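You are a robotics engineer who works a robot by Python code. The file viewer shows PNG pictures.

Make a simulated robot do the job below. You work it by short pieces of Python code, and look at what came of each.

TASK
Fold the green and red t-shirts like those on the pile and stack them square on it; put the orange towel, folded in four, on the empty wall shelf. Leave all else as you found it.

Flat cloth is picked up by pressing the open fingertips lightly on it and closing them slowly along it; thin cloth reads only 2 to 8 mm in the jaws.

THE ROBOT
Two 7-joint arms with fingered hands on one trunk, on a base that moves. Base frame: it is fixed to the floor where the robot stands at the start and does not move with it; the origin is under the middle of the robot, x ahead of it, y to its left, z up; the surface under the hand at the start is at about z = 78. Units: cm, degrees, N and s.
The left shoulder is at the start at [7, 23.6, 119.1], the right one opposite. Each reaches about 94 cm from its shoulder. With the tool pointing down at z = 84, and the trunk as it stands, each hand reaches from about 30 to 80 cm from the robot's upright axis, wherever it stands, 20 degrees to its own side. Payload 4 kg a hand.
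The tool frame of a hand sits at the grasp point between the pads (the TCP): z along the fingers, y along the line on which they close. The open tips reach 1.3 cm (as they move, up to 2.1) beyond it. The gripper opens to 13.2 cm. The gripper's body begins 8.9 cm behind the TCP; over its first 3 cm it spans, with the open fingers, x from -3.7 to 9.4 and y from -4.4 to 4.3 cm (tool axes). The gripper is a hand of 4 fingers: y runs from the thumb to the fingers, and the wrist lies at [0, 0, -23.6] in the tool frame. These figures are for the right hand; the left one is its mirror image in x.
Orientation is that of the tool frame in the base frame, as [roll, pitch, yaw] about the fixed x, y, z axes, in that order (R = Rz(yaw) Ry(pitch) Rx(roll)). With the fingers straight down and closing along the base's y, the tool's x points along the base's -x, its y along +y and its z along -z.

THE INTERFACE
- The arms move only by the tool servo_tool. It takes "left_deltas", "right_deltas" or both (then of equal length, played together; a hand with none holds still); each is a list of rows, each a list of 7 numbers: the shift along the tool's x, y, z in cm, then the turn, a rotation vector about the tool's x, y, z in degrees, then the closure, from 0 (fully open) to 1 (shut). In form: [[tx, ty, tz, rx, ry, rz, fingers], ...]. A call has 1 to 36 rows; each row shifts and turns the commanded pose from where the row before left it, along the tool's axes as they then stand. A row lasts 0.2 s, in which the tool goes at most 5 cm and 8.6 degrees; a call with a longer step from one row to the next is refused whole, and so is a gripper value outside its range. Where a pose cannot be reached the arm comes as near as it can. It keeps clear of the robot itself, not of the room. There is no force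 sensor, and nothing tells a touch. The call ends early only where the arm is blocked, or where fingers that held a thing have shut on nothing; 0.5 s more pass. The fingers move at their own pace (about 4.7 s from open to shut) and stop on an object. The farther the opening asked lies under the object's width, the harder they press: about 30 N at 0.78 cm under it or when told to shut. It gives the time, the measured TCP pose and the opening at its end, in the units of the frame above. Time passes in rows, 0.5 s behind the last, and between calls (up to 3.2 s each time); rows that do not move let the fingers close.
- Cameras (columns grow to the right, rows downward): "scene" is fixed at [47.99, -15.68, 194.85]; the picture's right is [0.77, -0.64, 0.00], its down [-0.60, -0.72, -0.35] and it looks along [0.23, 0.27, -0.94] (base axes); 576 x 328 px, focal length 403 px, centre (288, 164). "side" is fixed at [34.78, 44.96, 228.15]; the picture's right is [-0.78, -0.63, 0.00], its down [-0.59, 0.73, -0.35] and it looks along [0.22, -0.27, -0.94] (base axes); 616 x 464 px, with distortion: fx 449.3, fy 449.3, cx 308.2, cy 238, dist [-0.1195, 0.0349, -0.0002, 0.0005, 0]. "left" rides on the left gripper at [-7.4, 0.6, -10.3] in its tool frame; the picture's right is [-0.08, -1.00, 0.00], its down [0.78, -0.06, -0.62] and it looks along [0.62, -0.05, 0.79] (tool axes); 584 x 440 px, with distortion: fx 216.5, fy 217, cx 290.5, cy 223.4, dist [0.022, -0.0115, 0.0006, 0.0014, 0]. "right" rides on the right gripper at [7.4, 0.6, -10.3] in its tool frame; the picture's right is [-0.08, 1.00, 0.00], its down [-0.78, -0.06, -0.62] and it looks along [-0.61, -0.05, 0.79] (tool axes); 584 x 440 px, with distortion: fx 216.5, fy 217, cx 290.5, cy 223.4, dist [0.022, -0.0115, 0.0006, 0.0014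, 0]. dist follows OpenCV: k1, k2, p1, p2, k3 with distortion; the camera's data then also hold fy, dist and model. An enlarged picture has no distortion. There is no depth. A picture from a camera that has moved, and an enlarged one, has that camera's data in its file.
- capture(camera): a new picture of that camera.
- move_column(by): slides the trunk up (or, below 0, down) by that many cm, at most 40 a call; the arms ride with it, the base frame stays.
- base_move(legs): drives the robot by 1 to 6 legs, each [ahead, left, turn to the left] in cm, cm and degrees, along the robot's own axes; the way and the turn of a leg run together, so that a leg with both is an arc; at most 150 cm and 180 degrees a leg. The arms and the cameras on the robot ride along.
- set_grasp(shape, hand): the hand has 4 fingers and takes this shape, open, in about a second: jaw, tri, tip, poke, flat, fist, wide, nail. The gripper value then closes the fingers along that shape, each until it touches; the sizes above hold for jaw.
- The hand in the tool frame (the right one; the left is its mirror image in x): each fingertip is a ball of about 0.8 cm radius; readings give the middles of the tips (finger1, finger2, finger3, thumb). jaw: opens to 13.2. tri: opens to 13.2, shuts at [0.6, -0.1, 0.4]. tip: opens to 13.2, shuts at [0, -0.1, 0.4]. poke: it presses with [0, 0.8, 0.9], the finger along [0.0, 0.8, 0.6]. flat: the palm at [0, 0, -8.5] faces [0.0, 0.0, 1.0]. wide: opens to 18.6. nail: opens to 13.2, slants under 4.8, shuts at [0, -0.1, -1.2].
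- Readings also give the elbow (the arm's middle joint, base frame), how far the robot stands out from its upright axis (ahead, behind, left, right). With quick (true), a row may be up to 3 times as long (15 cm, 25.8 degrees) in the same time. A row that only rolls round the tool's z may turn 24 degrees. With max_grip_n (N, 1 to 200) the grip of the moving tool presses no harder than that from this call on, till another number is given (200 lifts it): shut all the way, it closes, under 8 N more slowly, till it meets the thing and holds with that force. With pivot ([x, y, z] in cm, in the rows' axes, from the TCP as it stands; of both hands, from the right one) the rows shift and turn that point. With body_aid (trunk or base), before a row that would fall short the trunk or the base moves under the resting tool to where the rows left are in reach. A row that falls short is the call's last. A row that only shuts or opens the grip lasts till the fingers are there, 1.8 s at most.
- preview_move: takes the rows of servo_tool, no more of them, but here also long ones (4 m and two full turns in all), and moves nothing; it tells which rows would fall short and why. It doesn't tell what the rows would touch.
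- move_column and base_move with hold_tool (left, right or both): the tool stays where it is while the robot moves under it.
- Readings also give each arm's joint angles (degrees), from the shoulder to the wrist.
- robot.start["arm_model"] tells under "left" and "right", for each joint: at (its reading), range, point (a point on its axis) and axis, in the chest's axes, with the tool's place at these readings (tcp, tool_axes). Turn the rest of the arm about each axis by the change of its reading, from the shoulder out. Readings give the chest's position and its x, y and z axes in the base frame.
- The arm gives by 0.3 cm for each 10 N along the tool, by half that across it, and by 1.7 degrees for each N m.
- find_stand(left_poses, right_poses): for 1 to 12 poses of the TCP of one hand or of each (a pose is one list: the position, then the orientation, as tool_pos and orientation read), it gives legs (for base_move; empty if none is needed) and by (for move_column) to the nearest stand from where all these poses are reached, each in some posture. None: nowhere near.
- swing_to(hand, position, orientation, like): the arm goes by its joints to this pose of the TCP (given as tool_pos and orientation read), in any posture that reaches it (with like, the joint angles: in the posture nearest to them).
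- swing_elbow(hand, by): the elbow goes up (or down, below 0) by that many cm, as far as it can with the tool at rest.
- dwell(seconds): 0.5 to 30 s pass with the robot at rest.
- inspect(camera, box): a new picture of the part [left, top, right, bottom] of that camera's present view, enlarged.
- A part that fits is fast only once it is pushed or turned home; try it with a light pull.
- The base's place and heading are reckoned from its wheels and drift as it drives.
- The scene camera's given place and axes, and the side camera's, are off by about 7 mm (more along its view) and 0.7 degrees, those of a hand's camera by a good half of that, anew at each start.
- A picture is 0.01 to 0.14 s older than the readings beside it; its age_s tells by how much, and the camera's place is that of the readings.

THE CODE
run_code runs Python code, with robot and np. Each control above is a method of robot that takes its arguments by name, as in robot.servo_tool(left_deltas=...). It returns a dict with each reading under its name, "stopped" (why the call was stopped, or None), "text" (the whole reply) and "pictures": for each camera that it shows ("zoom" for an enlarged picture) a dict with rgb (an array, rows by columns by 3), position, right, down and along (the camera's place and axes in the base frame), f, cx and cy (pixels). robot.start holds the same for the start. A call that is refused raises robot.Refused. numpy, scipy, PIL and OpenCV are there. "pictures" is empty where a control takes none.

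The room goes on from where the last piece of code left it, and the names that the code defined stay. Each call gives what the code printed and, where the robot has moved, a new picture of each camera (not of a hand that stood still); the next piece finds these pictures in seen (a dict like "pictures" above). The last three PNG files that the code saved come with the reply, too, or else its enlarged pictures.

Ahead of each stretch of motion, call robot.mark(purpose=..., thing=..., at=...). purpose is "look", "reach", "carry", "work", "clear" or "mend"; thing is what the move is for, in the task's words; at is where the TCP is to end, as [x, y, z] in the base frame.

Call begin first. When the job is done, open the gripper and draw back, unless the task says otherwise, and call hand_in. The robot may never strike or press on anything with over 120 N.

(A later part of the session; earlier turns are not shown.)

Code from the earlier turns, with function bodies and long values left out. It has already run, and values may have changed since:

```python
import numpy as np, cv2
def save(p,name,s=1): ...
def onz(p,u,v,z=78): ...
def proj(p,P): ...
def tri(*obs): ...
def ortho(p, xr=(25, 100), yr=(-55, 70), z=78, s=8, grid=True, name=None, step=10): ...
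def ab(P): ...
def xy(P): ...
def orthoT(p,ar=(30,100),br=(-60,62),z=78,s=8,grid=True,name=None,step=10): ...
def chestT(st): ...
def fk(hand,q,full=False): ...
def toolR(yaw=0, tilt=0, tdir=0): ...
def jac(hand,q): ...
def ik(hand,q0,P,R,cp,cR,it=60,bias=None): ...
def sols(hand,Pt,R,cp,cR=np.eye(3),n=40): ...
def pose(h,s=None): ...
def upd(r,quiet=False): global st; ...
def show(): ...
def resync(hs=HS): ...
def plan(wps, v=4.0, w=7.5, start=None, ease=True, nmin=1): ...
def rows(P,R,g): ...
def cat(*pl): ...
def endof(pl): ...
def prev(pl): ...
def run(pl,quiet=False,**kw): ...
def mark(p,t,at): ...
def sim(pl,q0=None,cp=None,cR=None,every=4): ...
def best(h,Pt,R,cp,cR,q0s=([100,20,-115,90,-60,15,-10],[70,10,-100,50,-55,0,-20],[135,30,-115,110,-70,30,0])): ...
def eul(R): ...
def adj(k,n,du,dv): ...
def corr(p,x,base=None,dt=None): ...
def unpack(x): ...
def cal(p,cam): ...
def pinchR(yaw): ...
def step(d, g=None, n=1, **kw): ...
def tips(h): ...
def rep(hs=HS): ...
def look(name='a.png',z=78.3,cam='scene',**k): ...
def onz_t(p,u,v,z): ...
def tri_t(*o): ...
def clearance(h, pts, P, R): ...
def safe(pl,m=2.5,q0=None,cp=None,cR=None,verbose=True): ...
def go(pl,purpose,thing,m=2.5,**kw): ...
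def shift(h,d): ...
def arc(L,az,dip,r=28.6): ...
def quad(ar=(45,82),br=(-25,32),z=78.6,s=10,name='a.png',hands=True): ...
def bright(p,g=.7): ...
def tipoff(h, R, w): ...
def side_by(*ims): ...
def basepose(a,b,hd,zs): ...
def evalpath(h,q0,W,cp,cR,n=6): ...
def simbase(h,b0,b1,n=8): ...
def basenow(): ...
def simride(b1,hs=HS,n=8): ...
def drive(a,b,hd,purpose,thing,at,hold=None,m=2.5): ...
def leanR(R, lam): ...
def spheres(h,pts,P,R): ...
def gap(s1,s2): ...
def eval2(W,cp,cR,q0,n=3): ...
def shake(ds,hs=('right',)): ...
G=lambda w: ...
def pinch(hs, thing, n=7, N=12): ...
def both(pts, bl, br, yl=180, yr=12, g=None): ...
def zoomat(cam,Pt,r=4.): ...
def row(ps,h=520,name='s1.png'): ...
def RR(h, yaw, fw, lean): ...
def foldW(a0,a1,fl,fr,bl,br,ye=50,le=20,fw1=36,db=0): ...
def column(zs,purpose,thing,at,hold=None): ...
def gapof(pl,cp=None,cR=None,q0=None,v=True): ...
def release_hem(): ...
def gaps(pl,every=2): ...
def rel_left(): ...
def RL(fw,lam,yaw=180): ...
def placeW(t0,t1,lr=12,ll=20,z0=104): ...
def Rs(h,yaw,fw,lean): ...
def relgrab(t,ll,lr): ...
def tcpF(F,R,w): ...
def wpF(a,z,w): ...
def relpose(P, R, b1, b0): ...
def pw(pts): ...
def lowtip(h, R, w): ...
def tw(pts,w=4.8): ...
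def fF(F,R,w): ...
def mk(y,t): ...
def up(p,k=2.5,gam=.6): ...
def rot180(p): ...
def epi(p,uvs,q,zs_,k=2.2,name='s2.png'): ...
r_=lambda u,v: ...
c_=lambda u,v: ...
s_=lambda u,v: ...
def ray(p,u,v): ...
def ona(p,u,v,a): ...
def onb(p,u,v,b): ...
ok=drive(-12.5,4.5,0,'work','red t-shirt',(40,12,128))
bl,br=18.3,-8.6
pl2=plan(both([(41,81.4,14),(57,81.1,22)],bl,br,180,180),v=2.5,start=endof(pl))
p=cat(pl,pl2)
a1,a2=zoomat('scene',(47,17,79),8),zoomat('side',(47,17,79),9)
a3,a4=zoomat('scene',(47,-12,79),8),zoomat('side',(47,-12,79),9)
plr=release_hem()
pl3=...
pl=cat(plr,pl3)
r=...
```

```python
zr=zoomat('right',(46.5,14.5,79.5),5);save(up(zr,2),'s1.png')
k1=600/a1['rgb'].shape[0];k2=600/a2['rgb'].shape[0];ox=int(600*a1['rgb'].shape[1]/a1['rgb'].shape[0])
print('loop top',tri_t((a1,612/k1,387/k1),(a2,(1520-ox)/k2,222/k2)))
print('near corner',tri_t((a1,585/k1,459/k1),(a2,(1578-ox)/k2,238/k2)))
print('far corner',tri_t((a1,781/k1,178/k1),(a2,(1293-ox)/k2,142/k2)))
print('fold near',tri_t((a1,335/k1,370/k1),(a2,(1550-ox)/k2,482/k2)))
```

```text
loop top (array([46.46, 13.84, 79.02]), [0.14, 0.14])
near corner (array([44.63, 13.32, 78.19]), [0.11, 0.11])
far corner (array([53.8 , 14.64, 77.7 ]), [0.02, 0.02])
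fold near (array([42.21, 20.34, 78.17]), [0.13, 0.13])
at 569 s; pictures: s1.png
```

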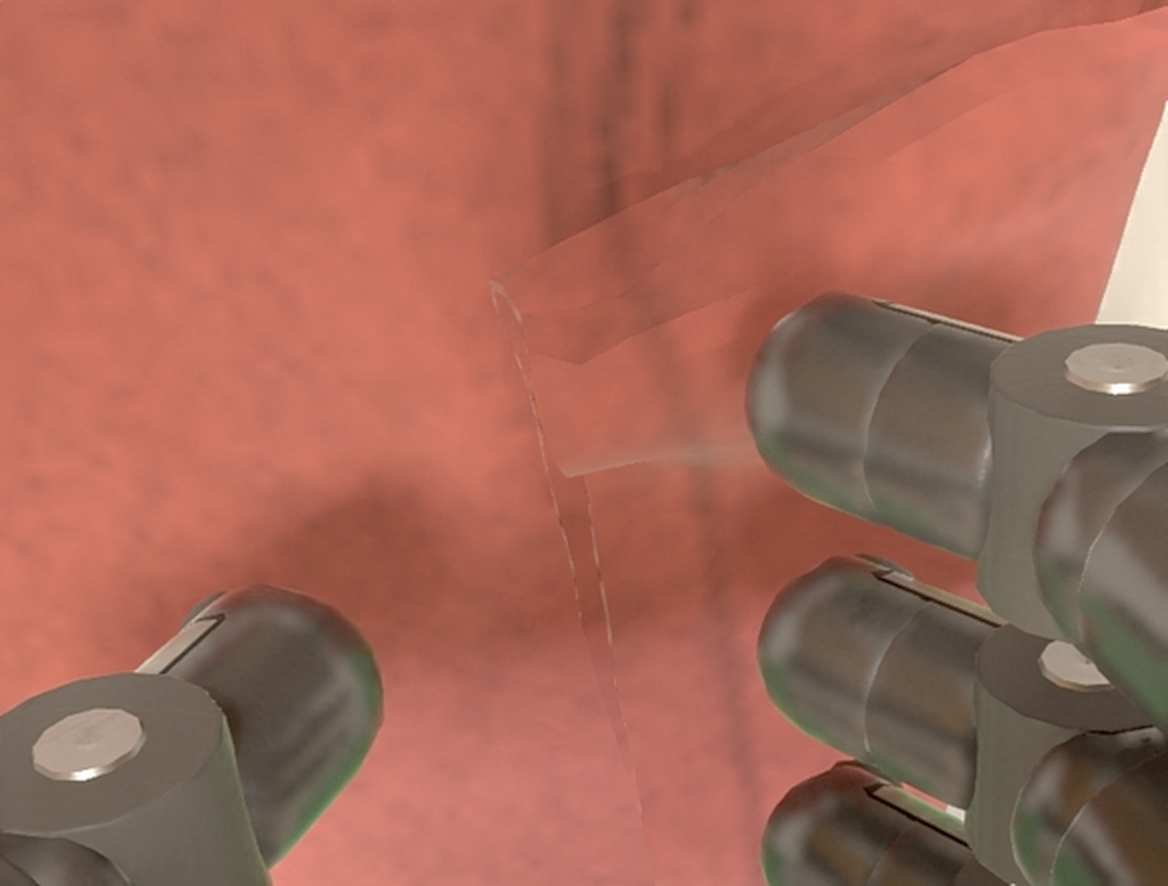

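```python
pl=plan({'left':[((76.0,19.8,81.3),None,G(2.8)),((76.1,19.8,79.4),None,None)],'right':[((45.7,14.6,82),None,G(2.7)),((45.7,14.6,80.1),None,None)]},v=1.4)
r=go(pl,'reach','red t-shirt',quiet=True);rep()
if r is not None:
    pinch({'left':[0,-1.2,0],'right':[0,.4,0]},'red t-shirt',n=7,N=10)
    z1=[zoomat('left',pose('left')[0],7),zoomat('right',pose('right')[0],7)];row(z1,h=600)
```

```text
left least room 4.9 table row 5 ikerr 0.0 elbow b 25..27 end q [  84.   -2. -135.   30.  -59.   32. -136.] el [ 49.  25. 120.]
right least room 5.6 table row 5 ikerr 0.0 elbow b -14..-13 end q [  84.   -6. -111.   92.  -68.   -7.   98.] el [ 48. -13. 121.]
5 rows: every row is in reach
left [76.18 19.69 79.83] cmd [76.1 19.8 79.4] ori [178.3, 0.2, -168.1] w 2.74 tipz [0.54 0.51 0.47 0.3 ] chest 125.8
right [45.76 14.68 80.14] cmd [45.7 14.6 80.1] ori [178.2, 0.0, -168.2] w 2.81 tipz [0.56 0.52 0.44 0.33] chest 125.8
left [76.25 18.45 79.79] cmd [76.1 18.6 79.4] ori [178.3, 0.0, -168.1] w 0.0 tipz [0.3  0.71 0.33 0.29] chest 125.78
right [45.85 15.01 80.17] cmd [45.7 15.  80.1] ori [178.2, 0.0, -168.3] w 0.39 tipz [0.31 0.44 0.32 0.15] chest 125.78
at 574 s; pictures: scene, right, left, side, s1.png
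```

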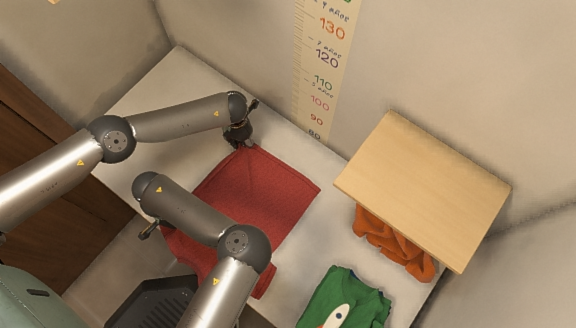

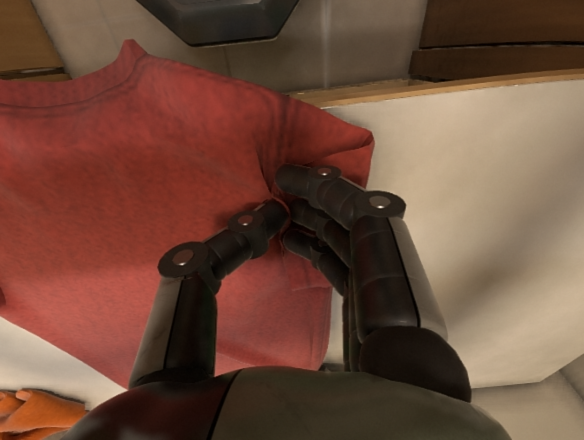

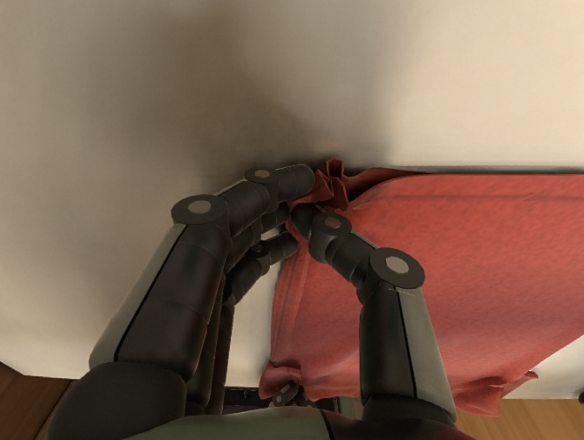

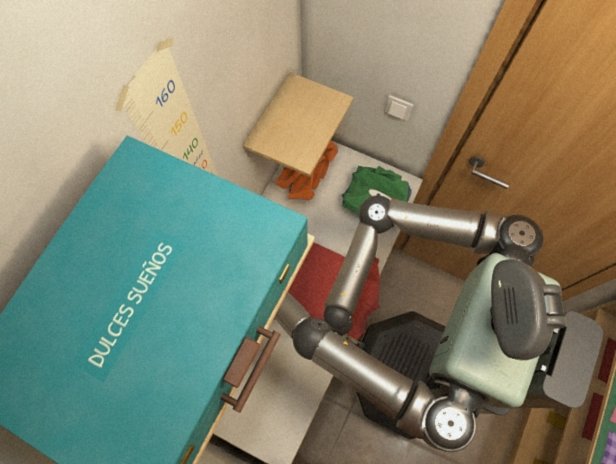

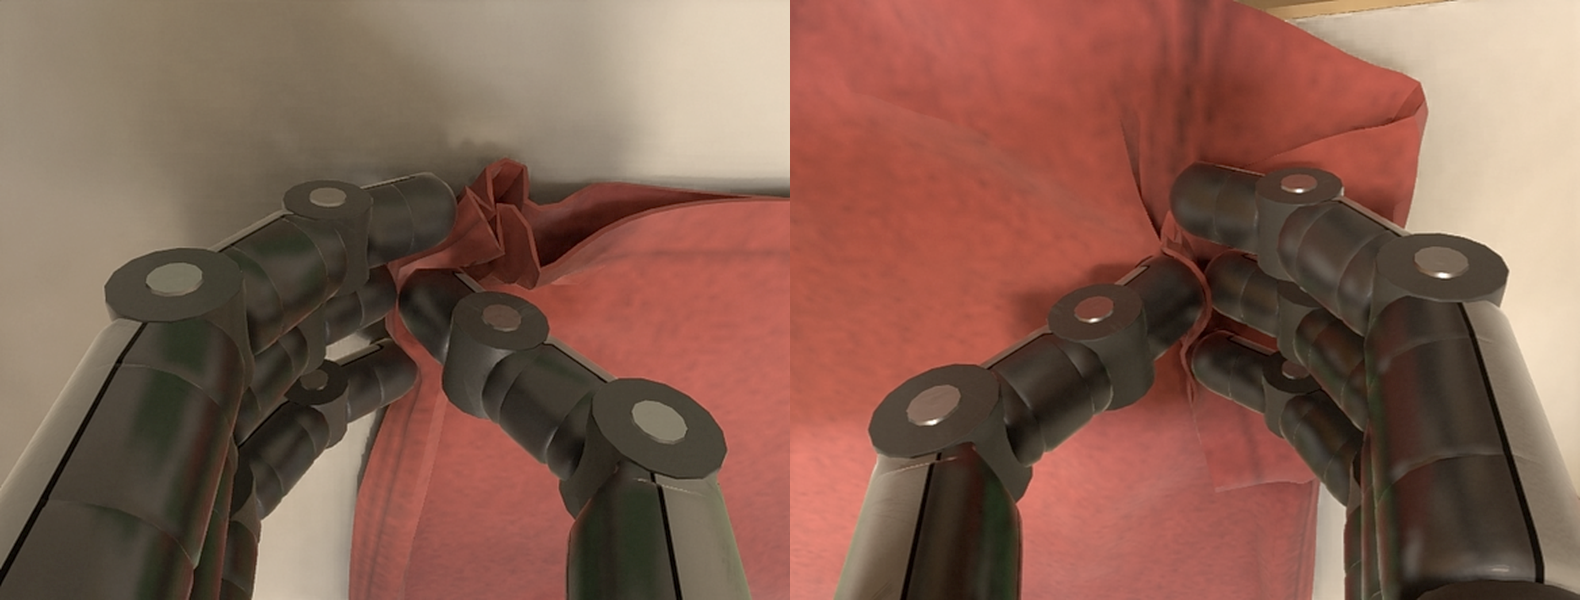

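```python
pl=plan({'left':[((76.1,18.0,81.5),toolR(90,3,0),None)],'right':[((45.8,15.2,84.5),toolR(90,4,90),None)]},v=1.3)
r=go(pl,'work','red t-shirt',quiet=True);rep()
z1=[zoomat('left',pose('left')[0],8),zoomat('right',pose('right')[0]-[0,0,3],9)];row(z1,h=600)
row([zoomat('scene',(45,15,81),9),zoomat('side',(45,15,81),9)],h=560,name='s2.png')
```

```text
left least room 5.2 table row 1 ikerr 0.0 elbow b 24..28 end q [  88.    4. -127.   43.  -59.   23. -133.] el [ 49.  28. 123.]
right least room 6.1 table row 1 ikerr 0.0 elbow b -14..-13 end q [  88.   -4. -106.   97.  -71.   -5.  100.] el [ 49. -14. 124.]
5 rows: every row is in reach
left [76.03 17.99 81.62] cmd [76.1 18.  81.5] ori [179.9, 3.1, -168.2] w 0.0 tipz [0.3  0.69 0.33 0.23] chest 125.78
right [45.94 15.32 84.56] cmd [45.8 15.2 84.5] ori [176.5, 0.0, -168.3] w 0.09 tipz [0.27 0.65 0.27 0.19] chest 125.78
at 575 s; pictures: scene, right, left, side, s1.png, s2.png
```

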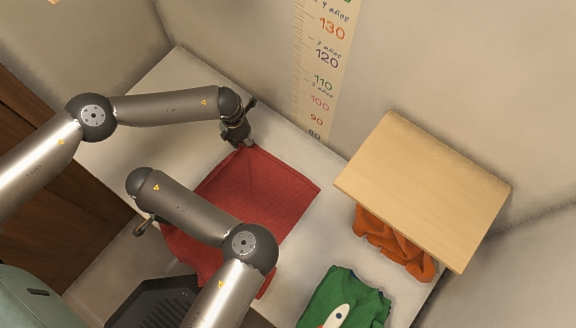

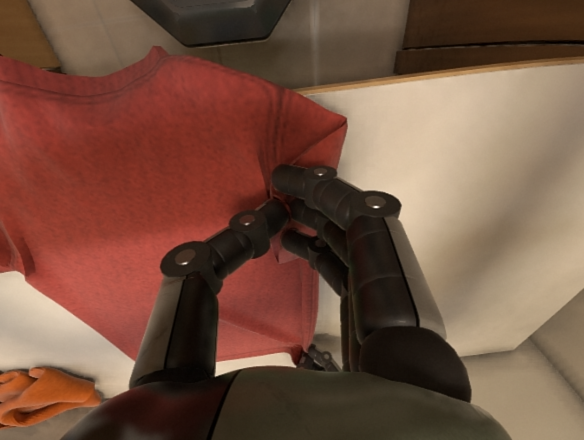

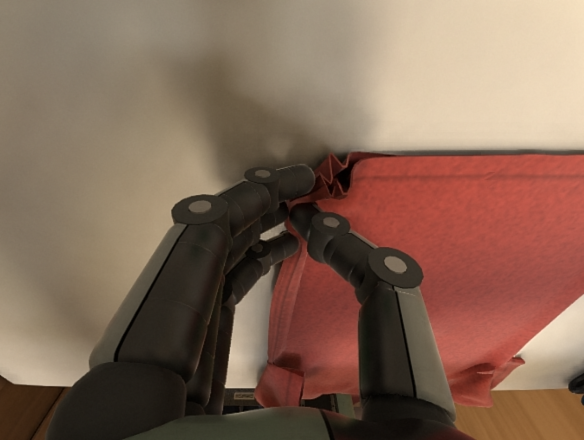

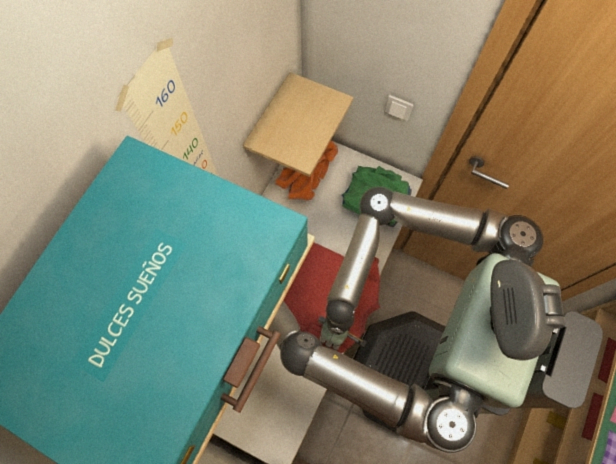

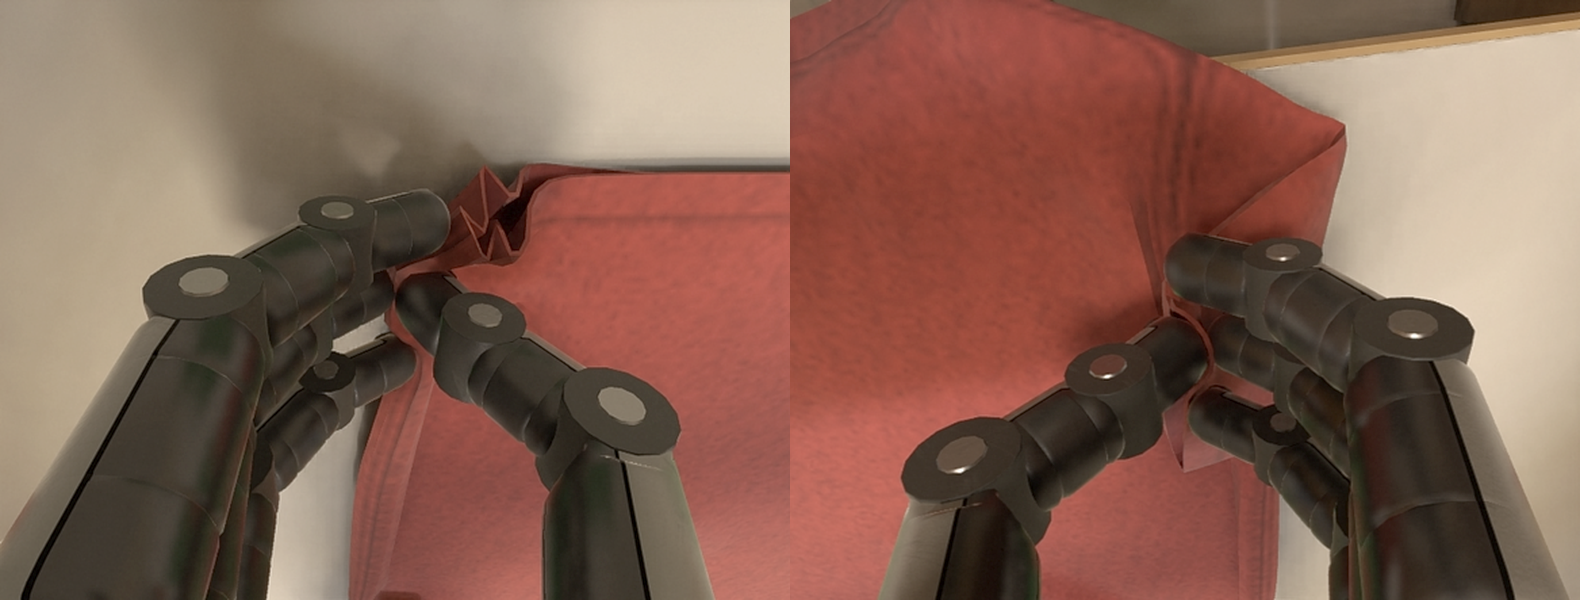

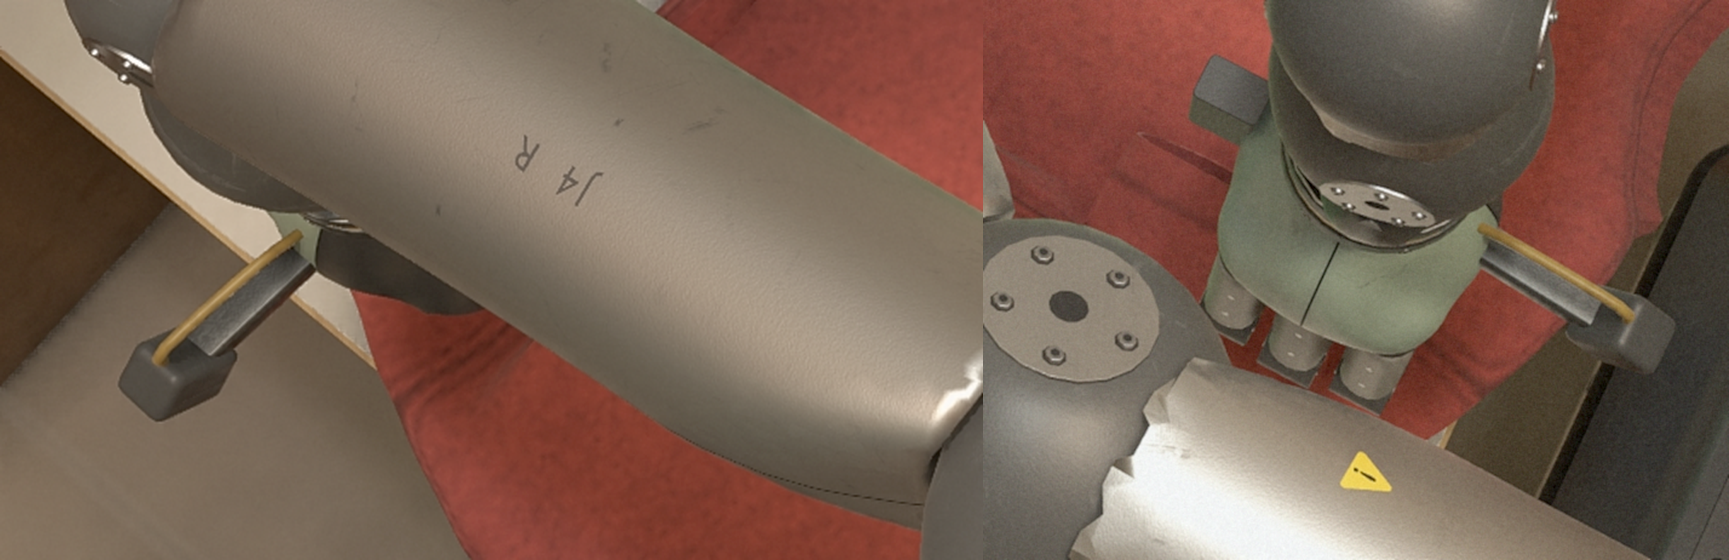

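```python
pl=plan({'right':[((45.8,15.0,81.2),pinchR(90),None)]},v=1.6)
pl2=plan({'right':[((45.8,14.9,81.3),None,G(2.6))]},nmin=5,ease=False,start=endof(pl))
r=go(cat(pl,pl2),'mend','red t-shirt',quiet=True);rep()
zr=zoomat('right',(46,15,80),6);zl=zoomat('left',(48,16,80),6);row([zr,zl],h=640)
```

```text
right least room 6.7 table row 4 ikerr 0.0 elbow b -14..-13 end q [  85.   -6. -109.   93.  -70.   -6.   99.] el [ 49. -13. 122.]
9 rows: every row is in reach
left [76.07 18.03 81.61] cmd [76.1 18.  81.5] ori [179.9, 3.0, -168.2] w 0.0 tipz [0.3  0.69 0.33 0.23] chest 126.06
right [45.97 14.97 81.28] cmd [45.8 14.9 81.3] ori [178.3, 0.0, -168.2] w 2.53 tipz [0.44 0.51 0.57 0.4 ] chest 126.06
at 578 s; pictures: scene, right, side, s1.png
```

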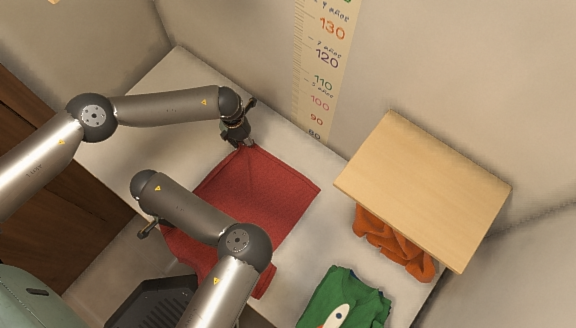

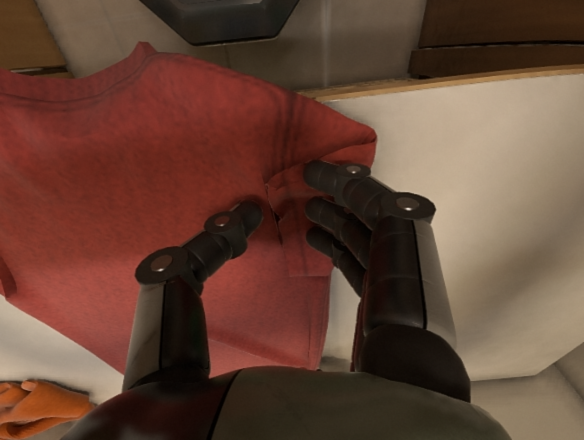

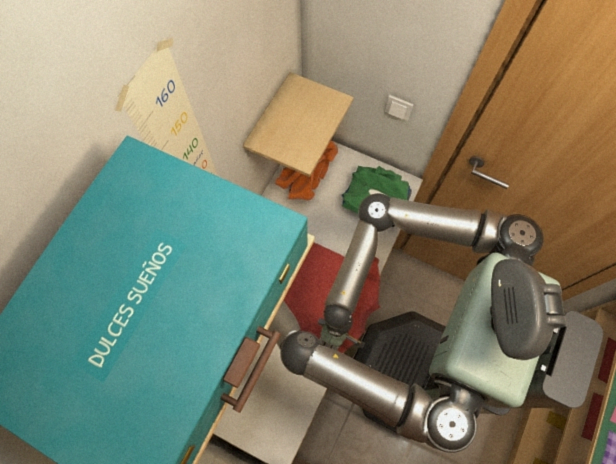

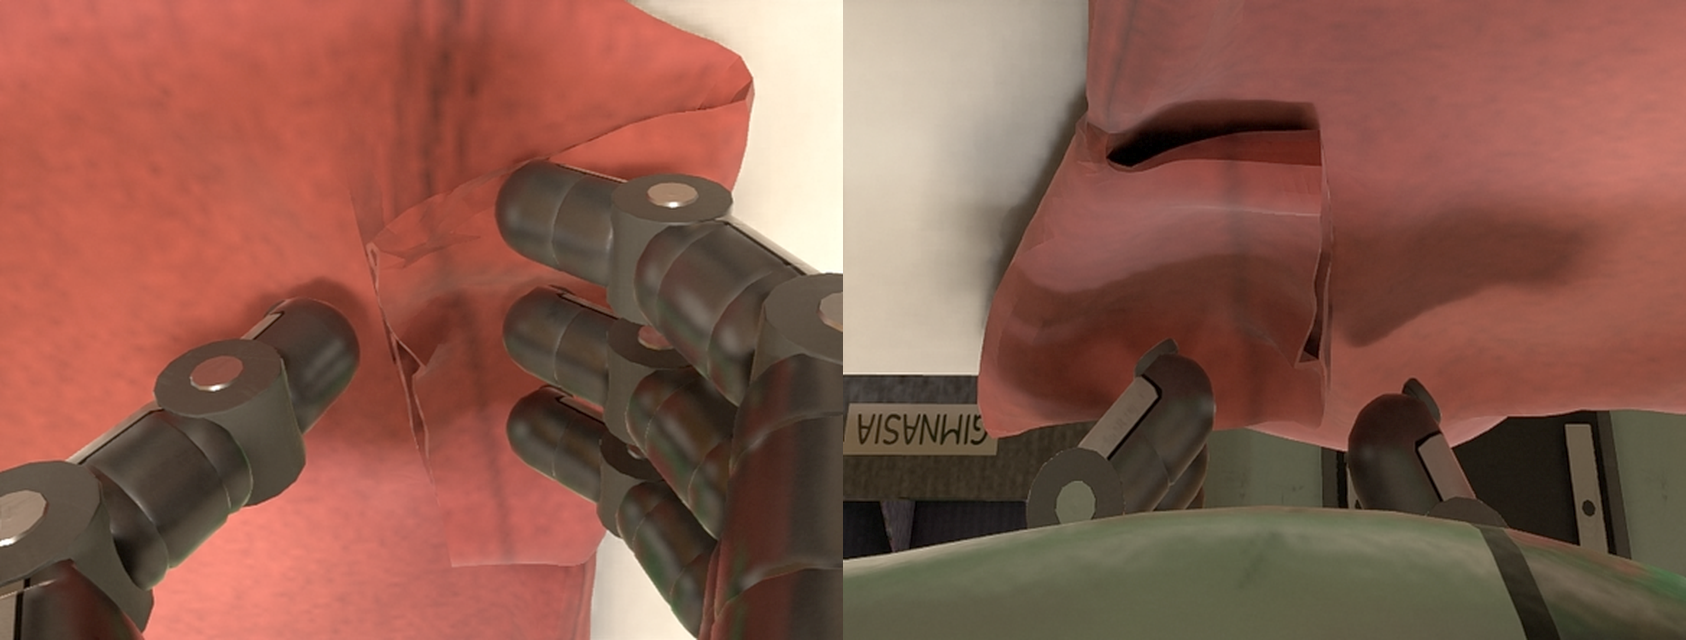

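```python
pl=plan({'right':[((45.6,17.5,82.4),None,G(2.8)),((45.2,20.3,81.8),None,G(2.9)),((45.2,20.5,79.45),None,None)]},v=1.5)
r=go(pl,'reach','red t-shirt',quiet=True);rep(['right'])
mark('reach','red t-shirt',(45.2,19.3,79.5))
step({'right':[0,-1.2,0.05]},g=G(.45),n=7,max_grip_n=10);step({'right':[0,0,0]},n=2);rep()
z1=zoomat('right',pose('right')[0],7)
pl=plan({'left':[((76.1,16.5,82.6),toolR(90,5,0),None),((76.1,14.0,83.2),toolR(90,6,20),None)],
         'right':[((45.2,17.8,83.0),toolR(90,6,90),None),((45.2,13.2,86),toolR(90,12,90),None)]},v=1.3)
if gapof(pl)>1.5: r=go(pl,'work','red t-shirt')
Z=quad(ar=(33,86),br=(-20,28),s=13);row([z1,Z['right'],Z['left']],h=480)
```

```text
right least room 4.9 table row 7 ikerr 0.0 elbow b -12..-7 end q [  82.  -16. -111.   80.  -68.   -5.   97.] el [ 47.  -7. 121.]
7 rows: every row is in reach
right [45.33 20.6  79.7 ] cmd [45.2  20.5  79.45] ori [178.5, 0.1, -168.2] w 2.92 tipz [0.43 0.5  0.51 0.31] chest 126.11
left [76.08 18.08 81.63] cmd [76.1 18.  81.5] ori [-180.0, 3.0, -168.2] w 0.0 tipz [0.3  0.69 0.33 0.23] chest 126.07
right [45.34 19.43 79.49] cmd [45.2 19.3 79.5] ori [178.3, 0.0, -168.2] w 0.81 tipz [ 0.35  0.4   0.31 -0.06] chest 126.07
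gap between arms 5.1 row 1
left least room 7.2 table row 1 ikerr 0.0 elbow b 26..28 end q [  90.    0. -125.   46.  -61.   18. -128.] el [ 49.  26. 124.]
right least room 5.6 table row 1 ikerr 0.0 elbow b -20..-9 end q [  87.    7. -104.  108.  -65.  -10.   99.] el [ 49. -20. 123.]
9 rows: every row is in reach
left P [76.07 13.99 83.26] cmd [76.1 14.  83.2] z [ 0.1   0.03 -0.99] y [0.   1.   0.03] w 0.0 q [  91.    2. -125.   48.  -61.   17. -128.] el [ 49.  26. 125.]
right P [45.39 13.26 86.03] cmd [45.2 13.2 86. ] z [-0.    0.2  -0.98] y [0.   0.98 0.2 ] w 0.09 q [  88.    7. -104.  108.  -66.   -9.  100.] el [ 49. -20. 124.]
t 585.0 chest [6.72, 5.87, 125.75] base [5.83, 5.45, 12.1] out [77.0, 29.0, 31.0, 31.0]
at 585 s; pictures: scene, right, left, side, a.png, s1.png
```

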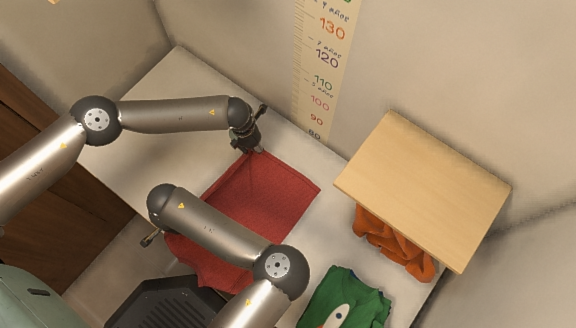

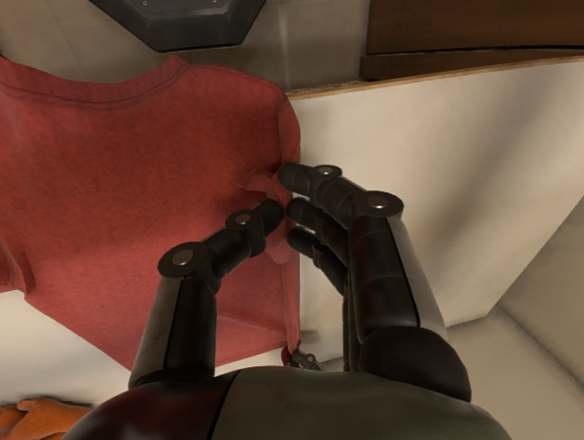

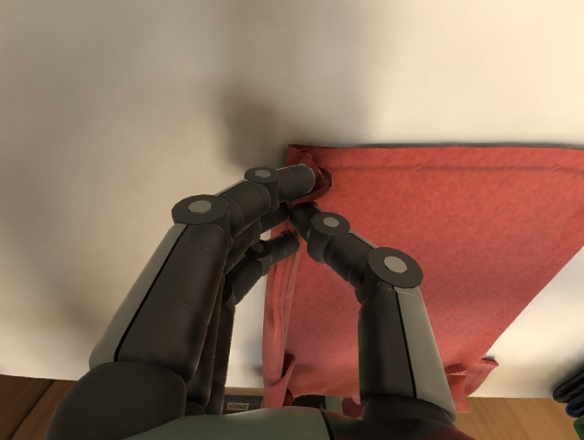

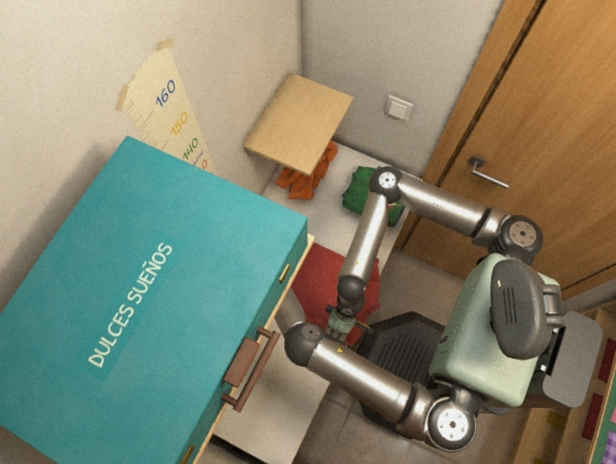

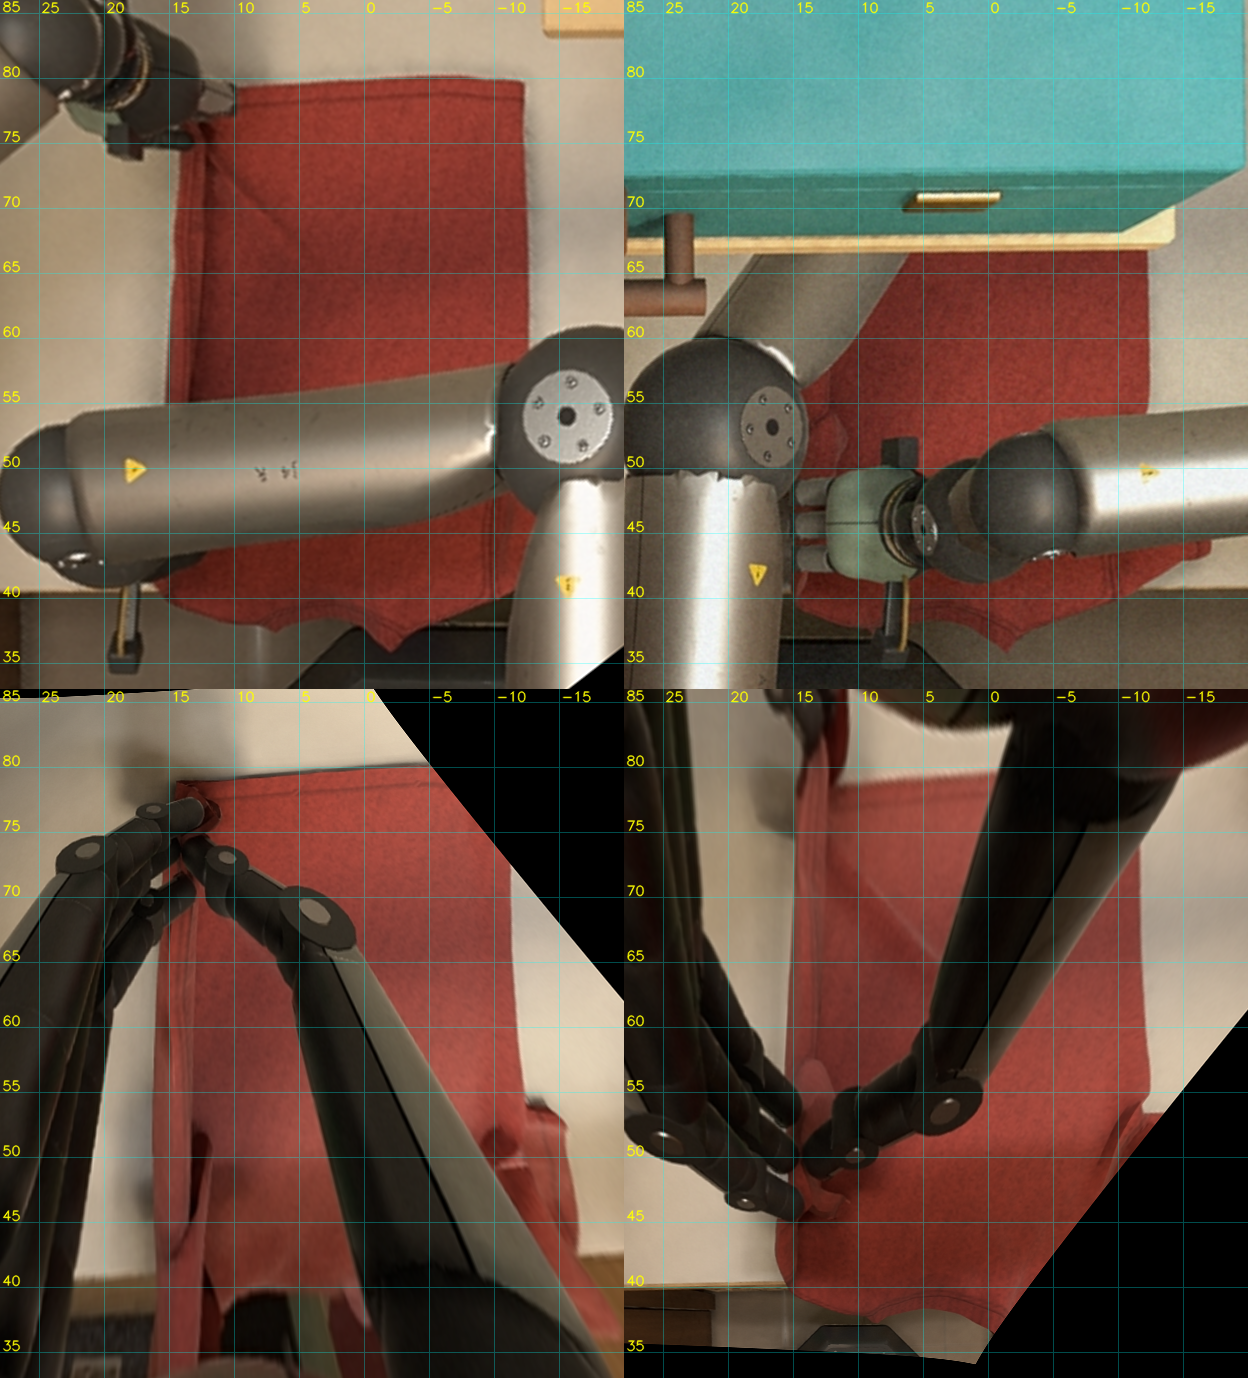

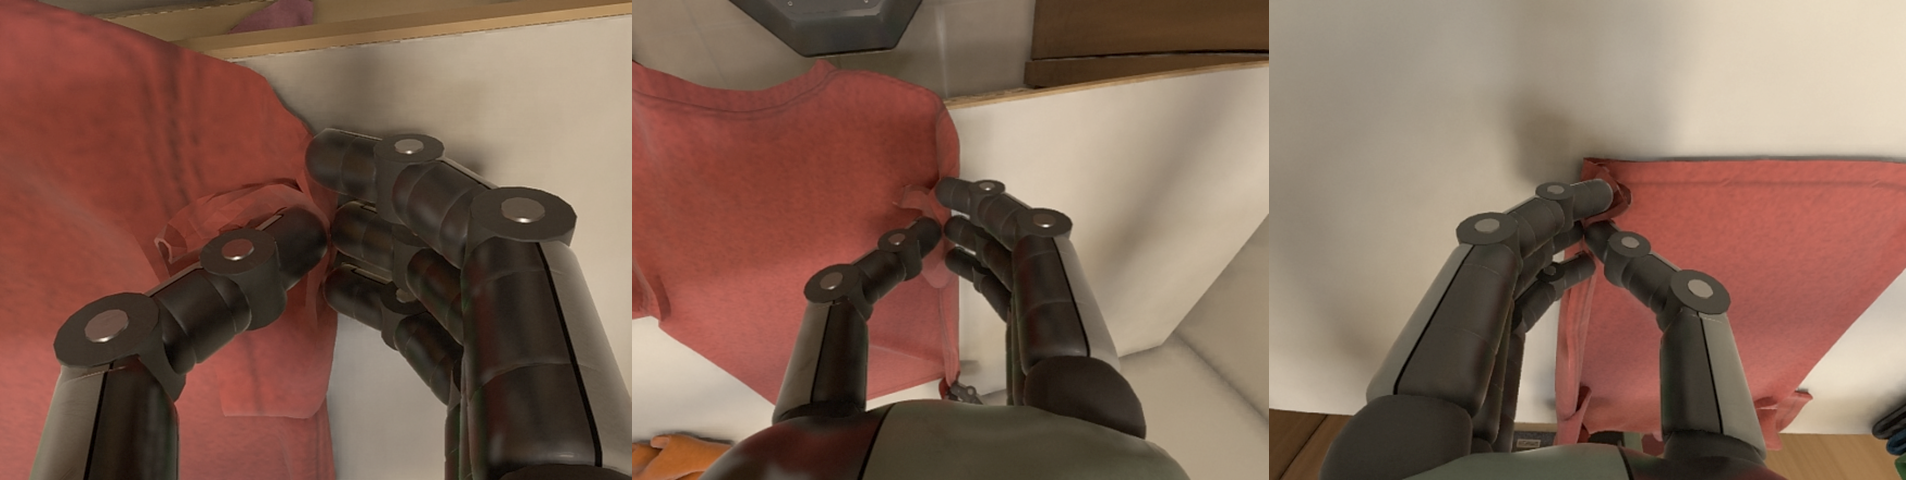

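```python
pl=plan({'left':[((76.1,10.6,83.0),toolR(90,8,45),None),((76.1,8.3,81.0),toolR(90,9,60),None)],
         'right':[((45.2,8.2,85),toolR(90,20,90),1.),((45.2,5.0,81.6),toolR(90,28,90),1.)]},v=1.2)
if gapof(pl)>1.5: r=go(pl,'work','red t-shirt')
Z=quad(ar=(33,86),br=(-20,28),s=13);row([Z['right'],Z['left']],h=600)
```

```text
gap between arms 8.6 row 1
left least room 6.4 table row 10 ikerr 0.4 elbow b 15..25 end q [  80.  -21. -147.   16.  -62.   38. -127.] el [ 46.  15. 120.]
right least room 6.2 table row 10 ikerr 0.0 elbow b -37..-21 end q [  77.   35. -108.  119.  -43.  -15.   73.] el [ 44. -37. 118.]
10 rows: left hand would fall short: row 9 (row 9: joint 3 at its end (1 is at the shoulder); short by 0.3 cm and 0.0 degrees; another posture of the arm reaches the last pose; with body_aid the robot looks for a place from which the rows are in reach)
NOT RUN
at 585 s; pictures: scene, side, a.png, s1.png
```

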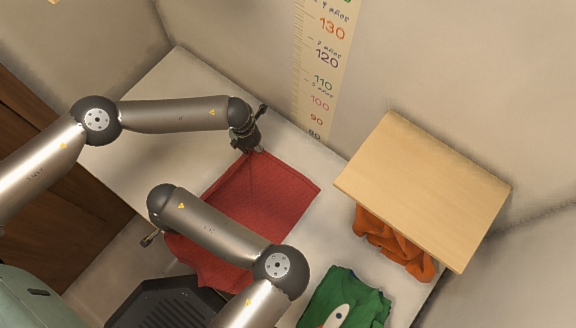

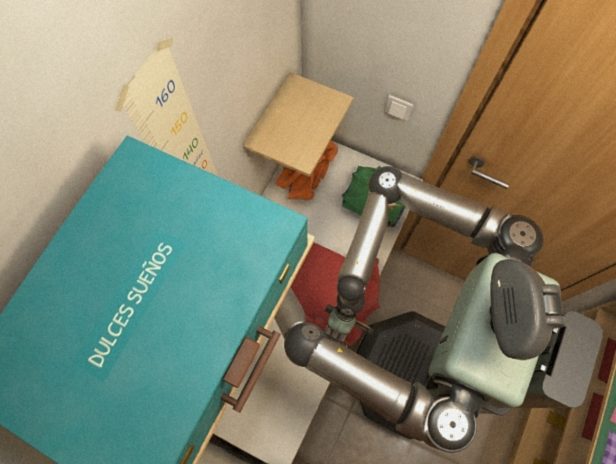

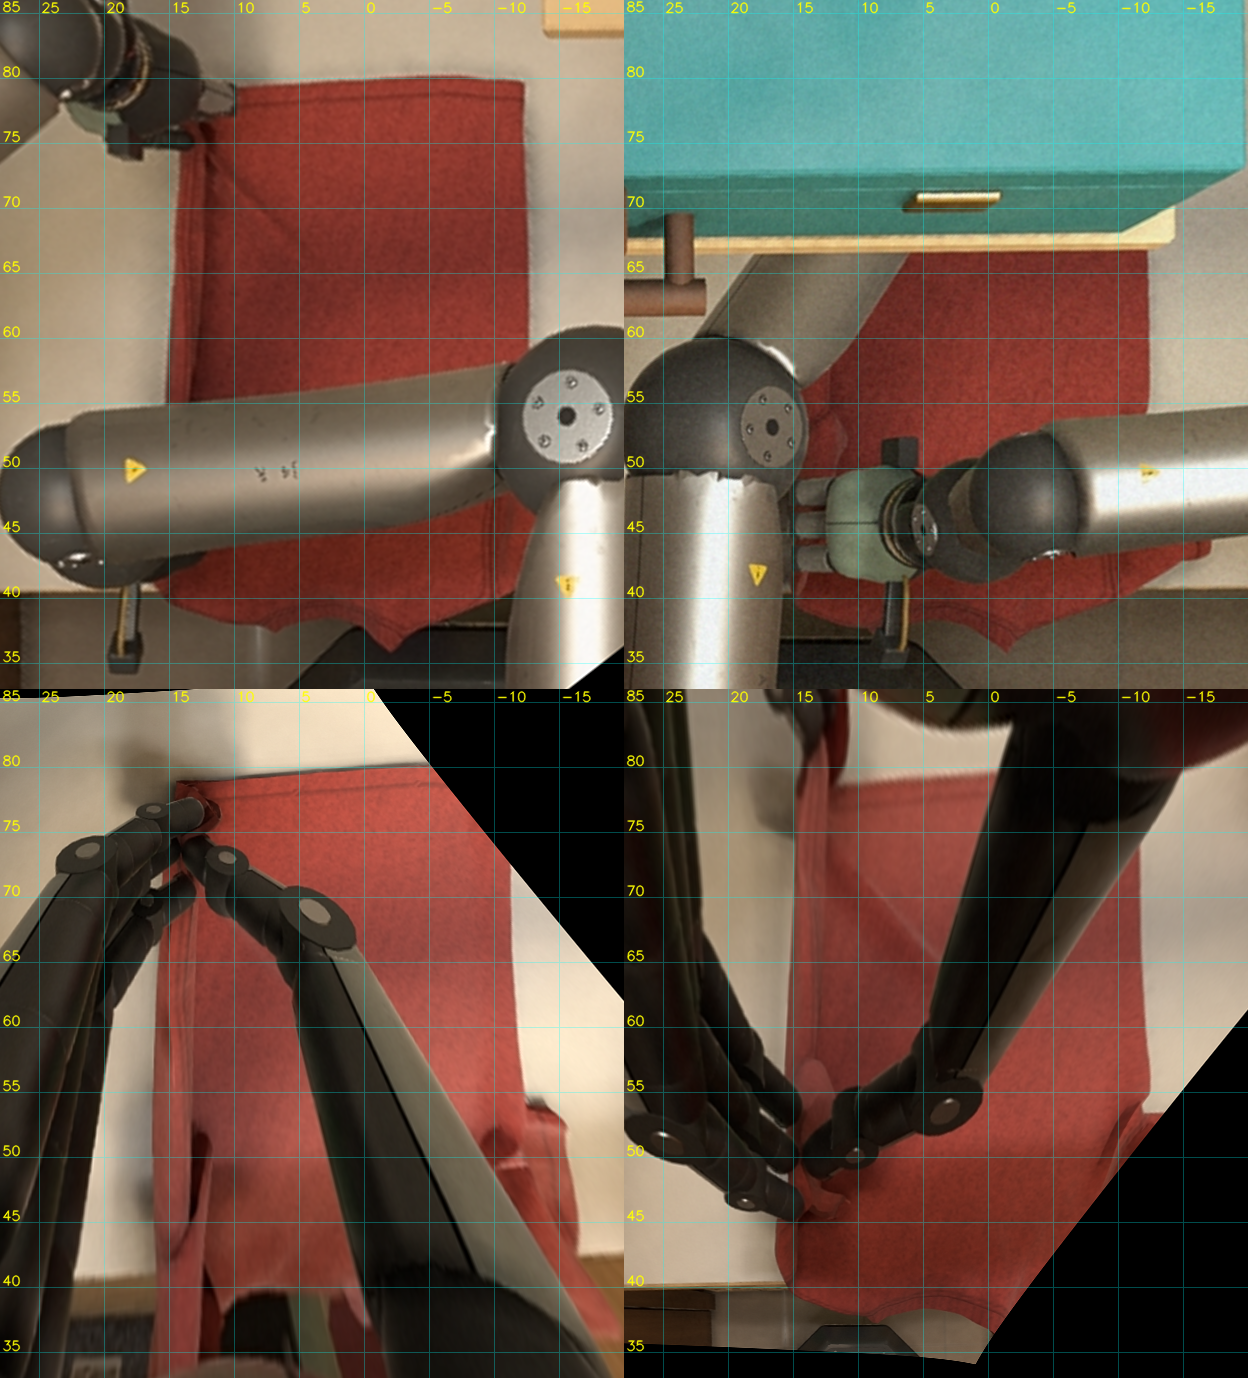

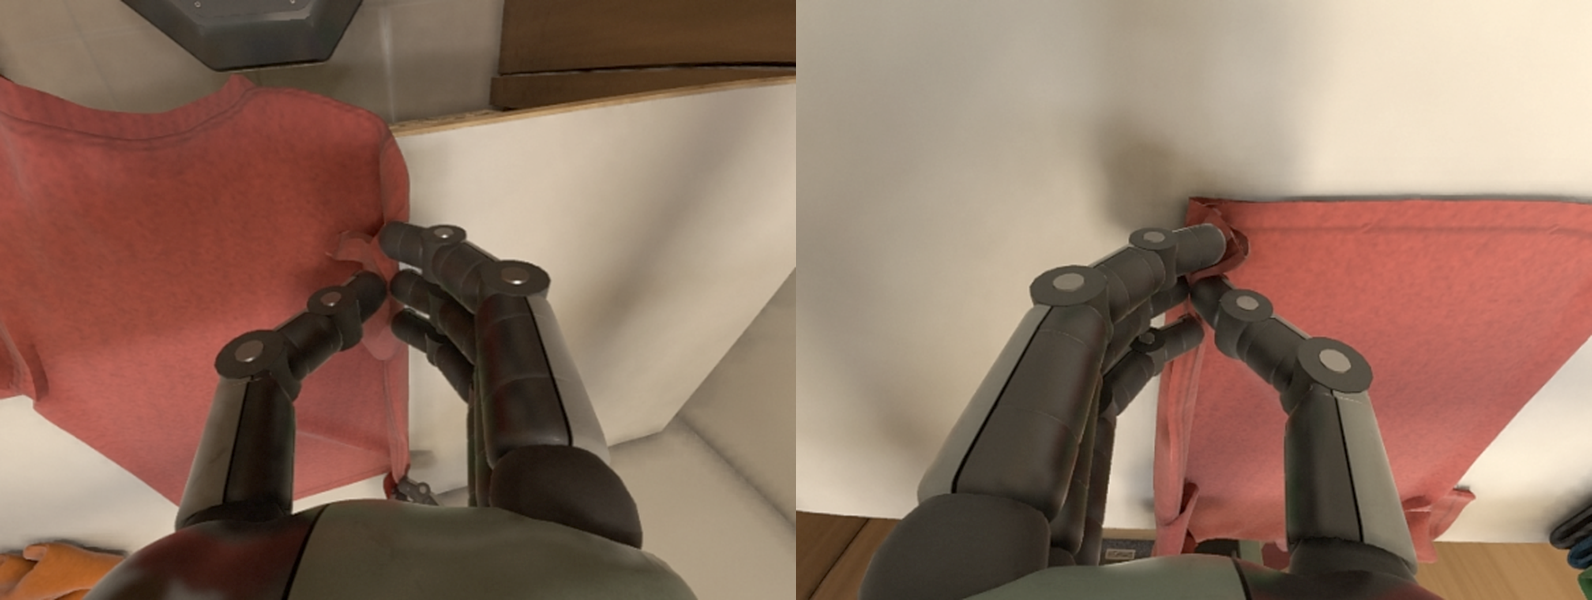

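```python
pl=plan({'left':[((76.1,10.6,83.0),toolR(90,9,10),None),((76.1,8.3,81.1),toolR(90,11,5),None)],
         'right':[((45.2,8.2,85),toolR(90,20,90),1.),((45.2,5.0,81.6),toolR(90,28,90),1.)]},v=1.2)
if gapof(pl)>1.5: r=go(pl,'work','red t-shirt')
Z=quad(ar=(33,86),br=(-20,28),s=13);row([Z['right'],Z['left']],h=600)
```

```text
gap between arms 8.9 row 1
left least room 6.5 table row 10 ikerr 0.0 elbow b 23..26 end q [  88.   -3. -124.   47.  -57.   11. -123.] el [ 49.  23. 123.]
right least room 6.2 table row 10 ikerr 0.0 elbow b -37..-21 end q [  77.   35. -108.  119.  -43.  -15.   73.] el [ 44. -37. 118.]
10 rows: every row is in reach
left P [76.08  8.34 81.24] cmd [76.1  8.3 81.1] z [ 0.19  0.02 -0.98] y [0.   1.   0.02] w 0.0 q [  88.   -2. -123.   49.  -57.   10. -122.] el [ 49.  24. 123.]
right P [45.28  5.08 81.65] cmd [45.2  5.  81.6] z [-0.    0.47 -0.88] y [0.   0.88 0.47] w 0.0 q [  78.   35. -109.  119.  -43.  -15.   73.] el [ 44. -36. 119.]
t 588.5 chest [6.73, 5.76, 125.88] base [5.83, 5.45, 12.1] out [76.0, 29.0, 30.0, 48.0]
at 589 s; pictures: scene, right, left, side, a.png, s1.png
```

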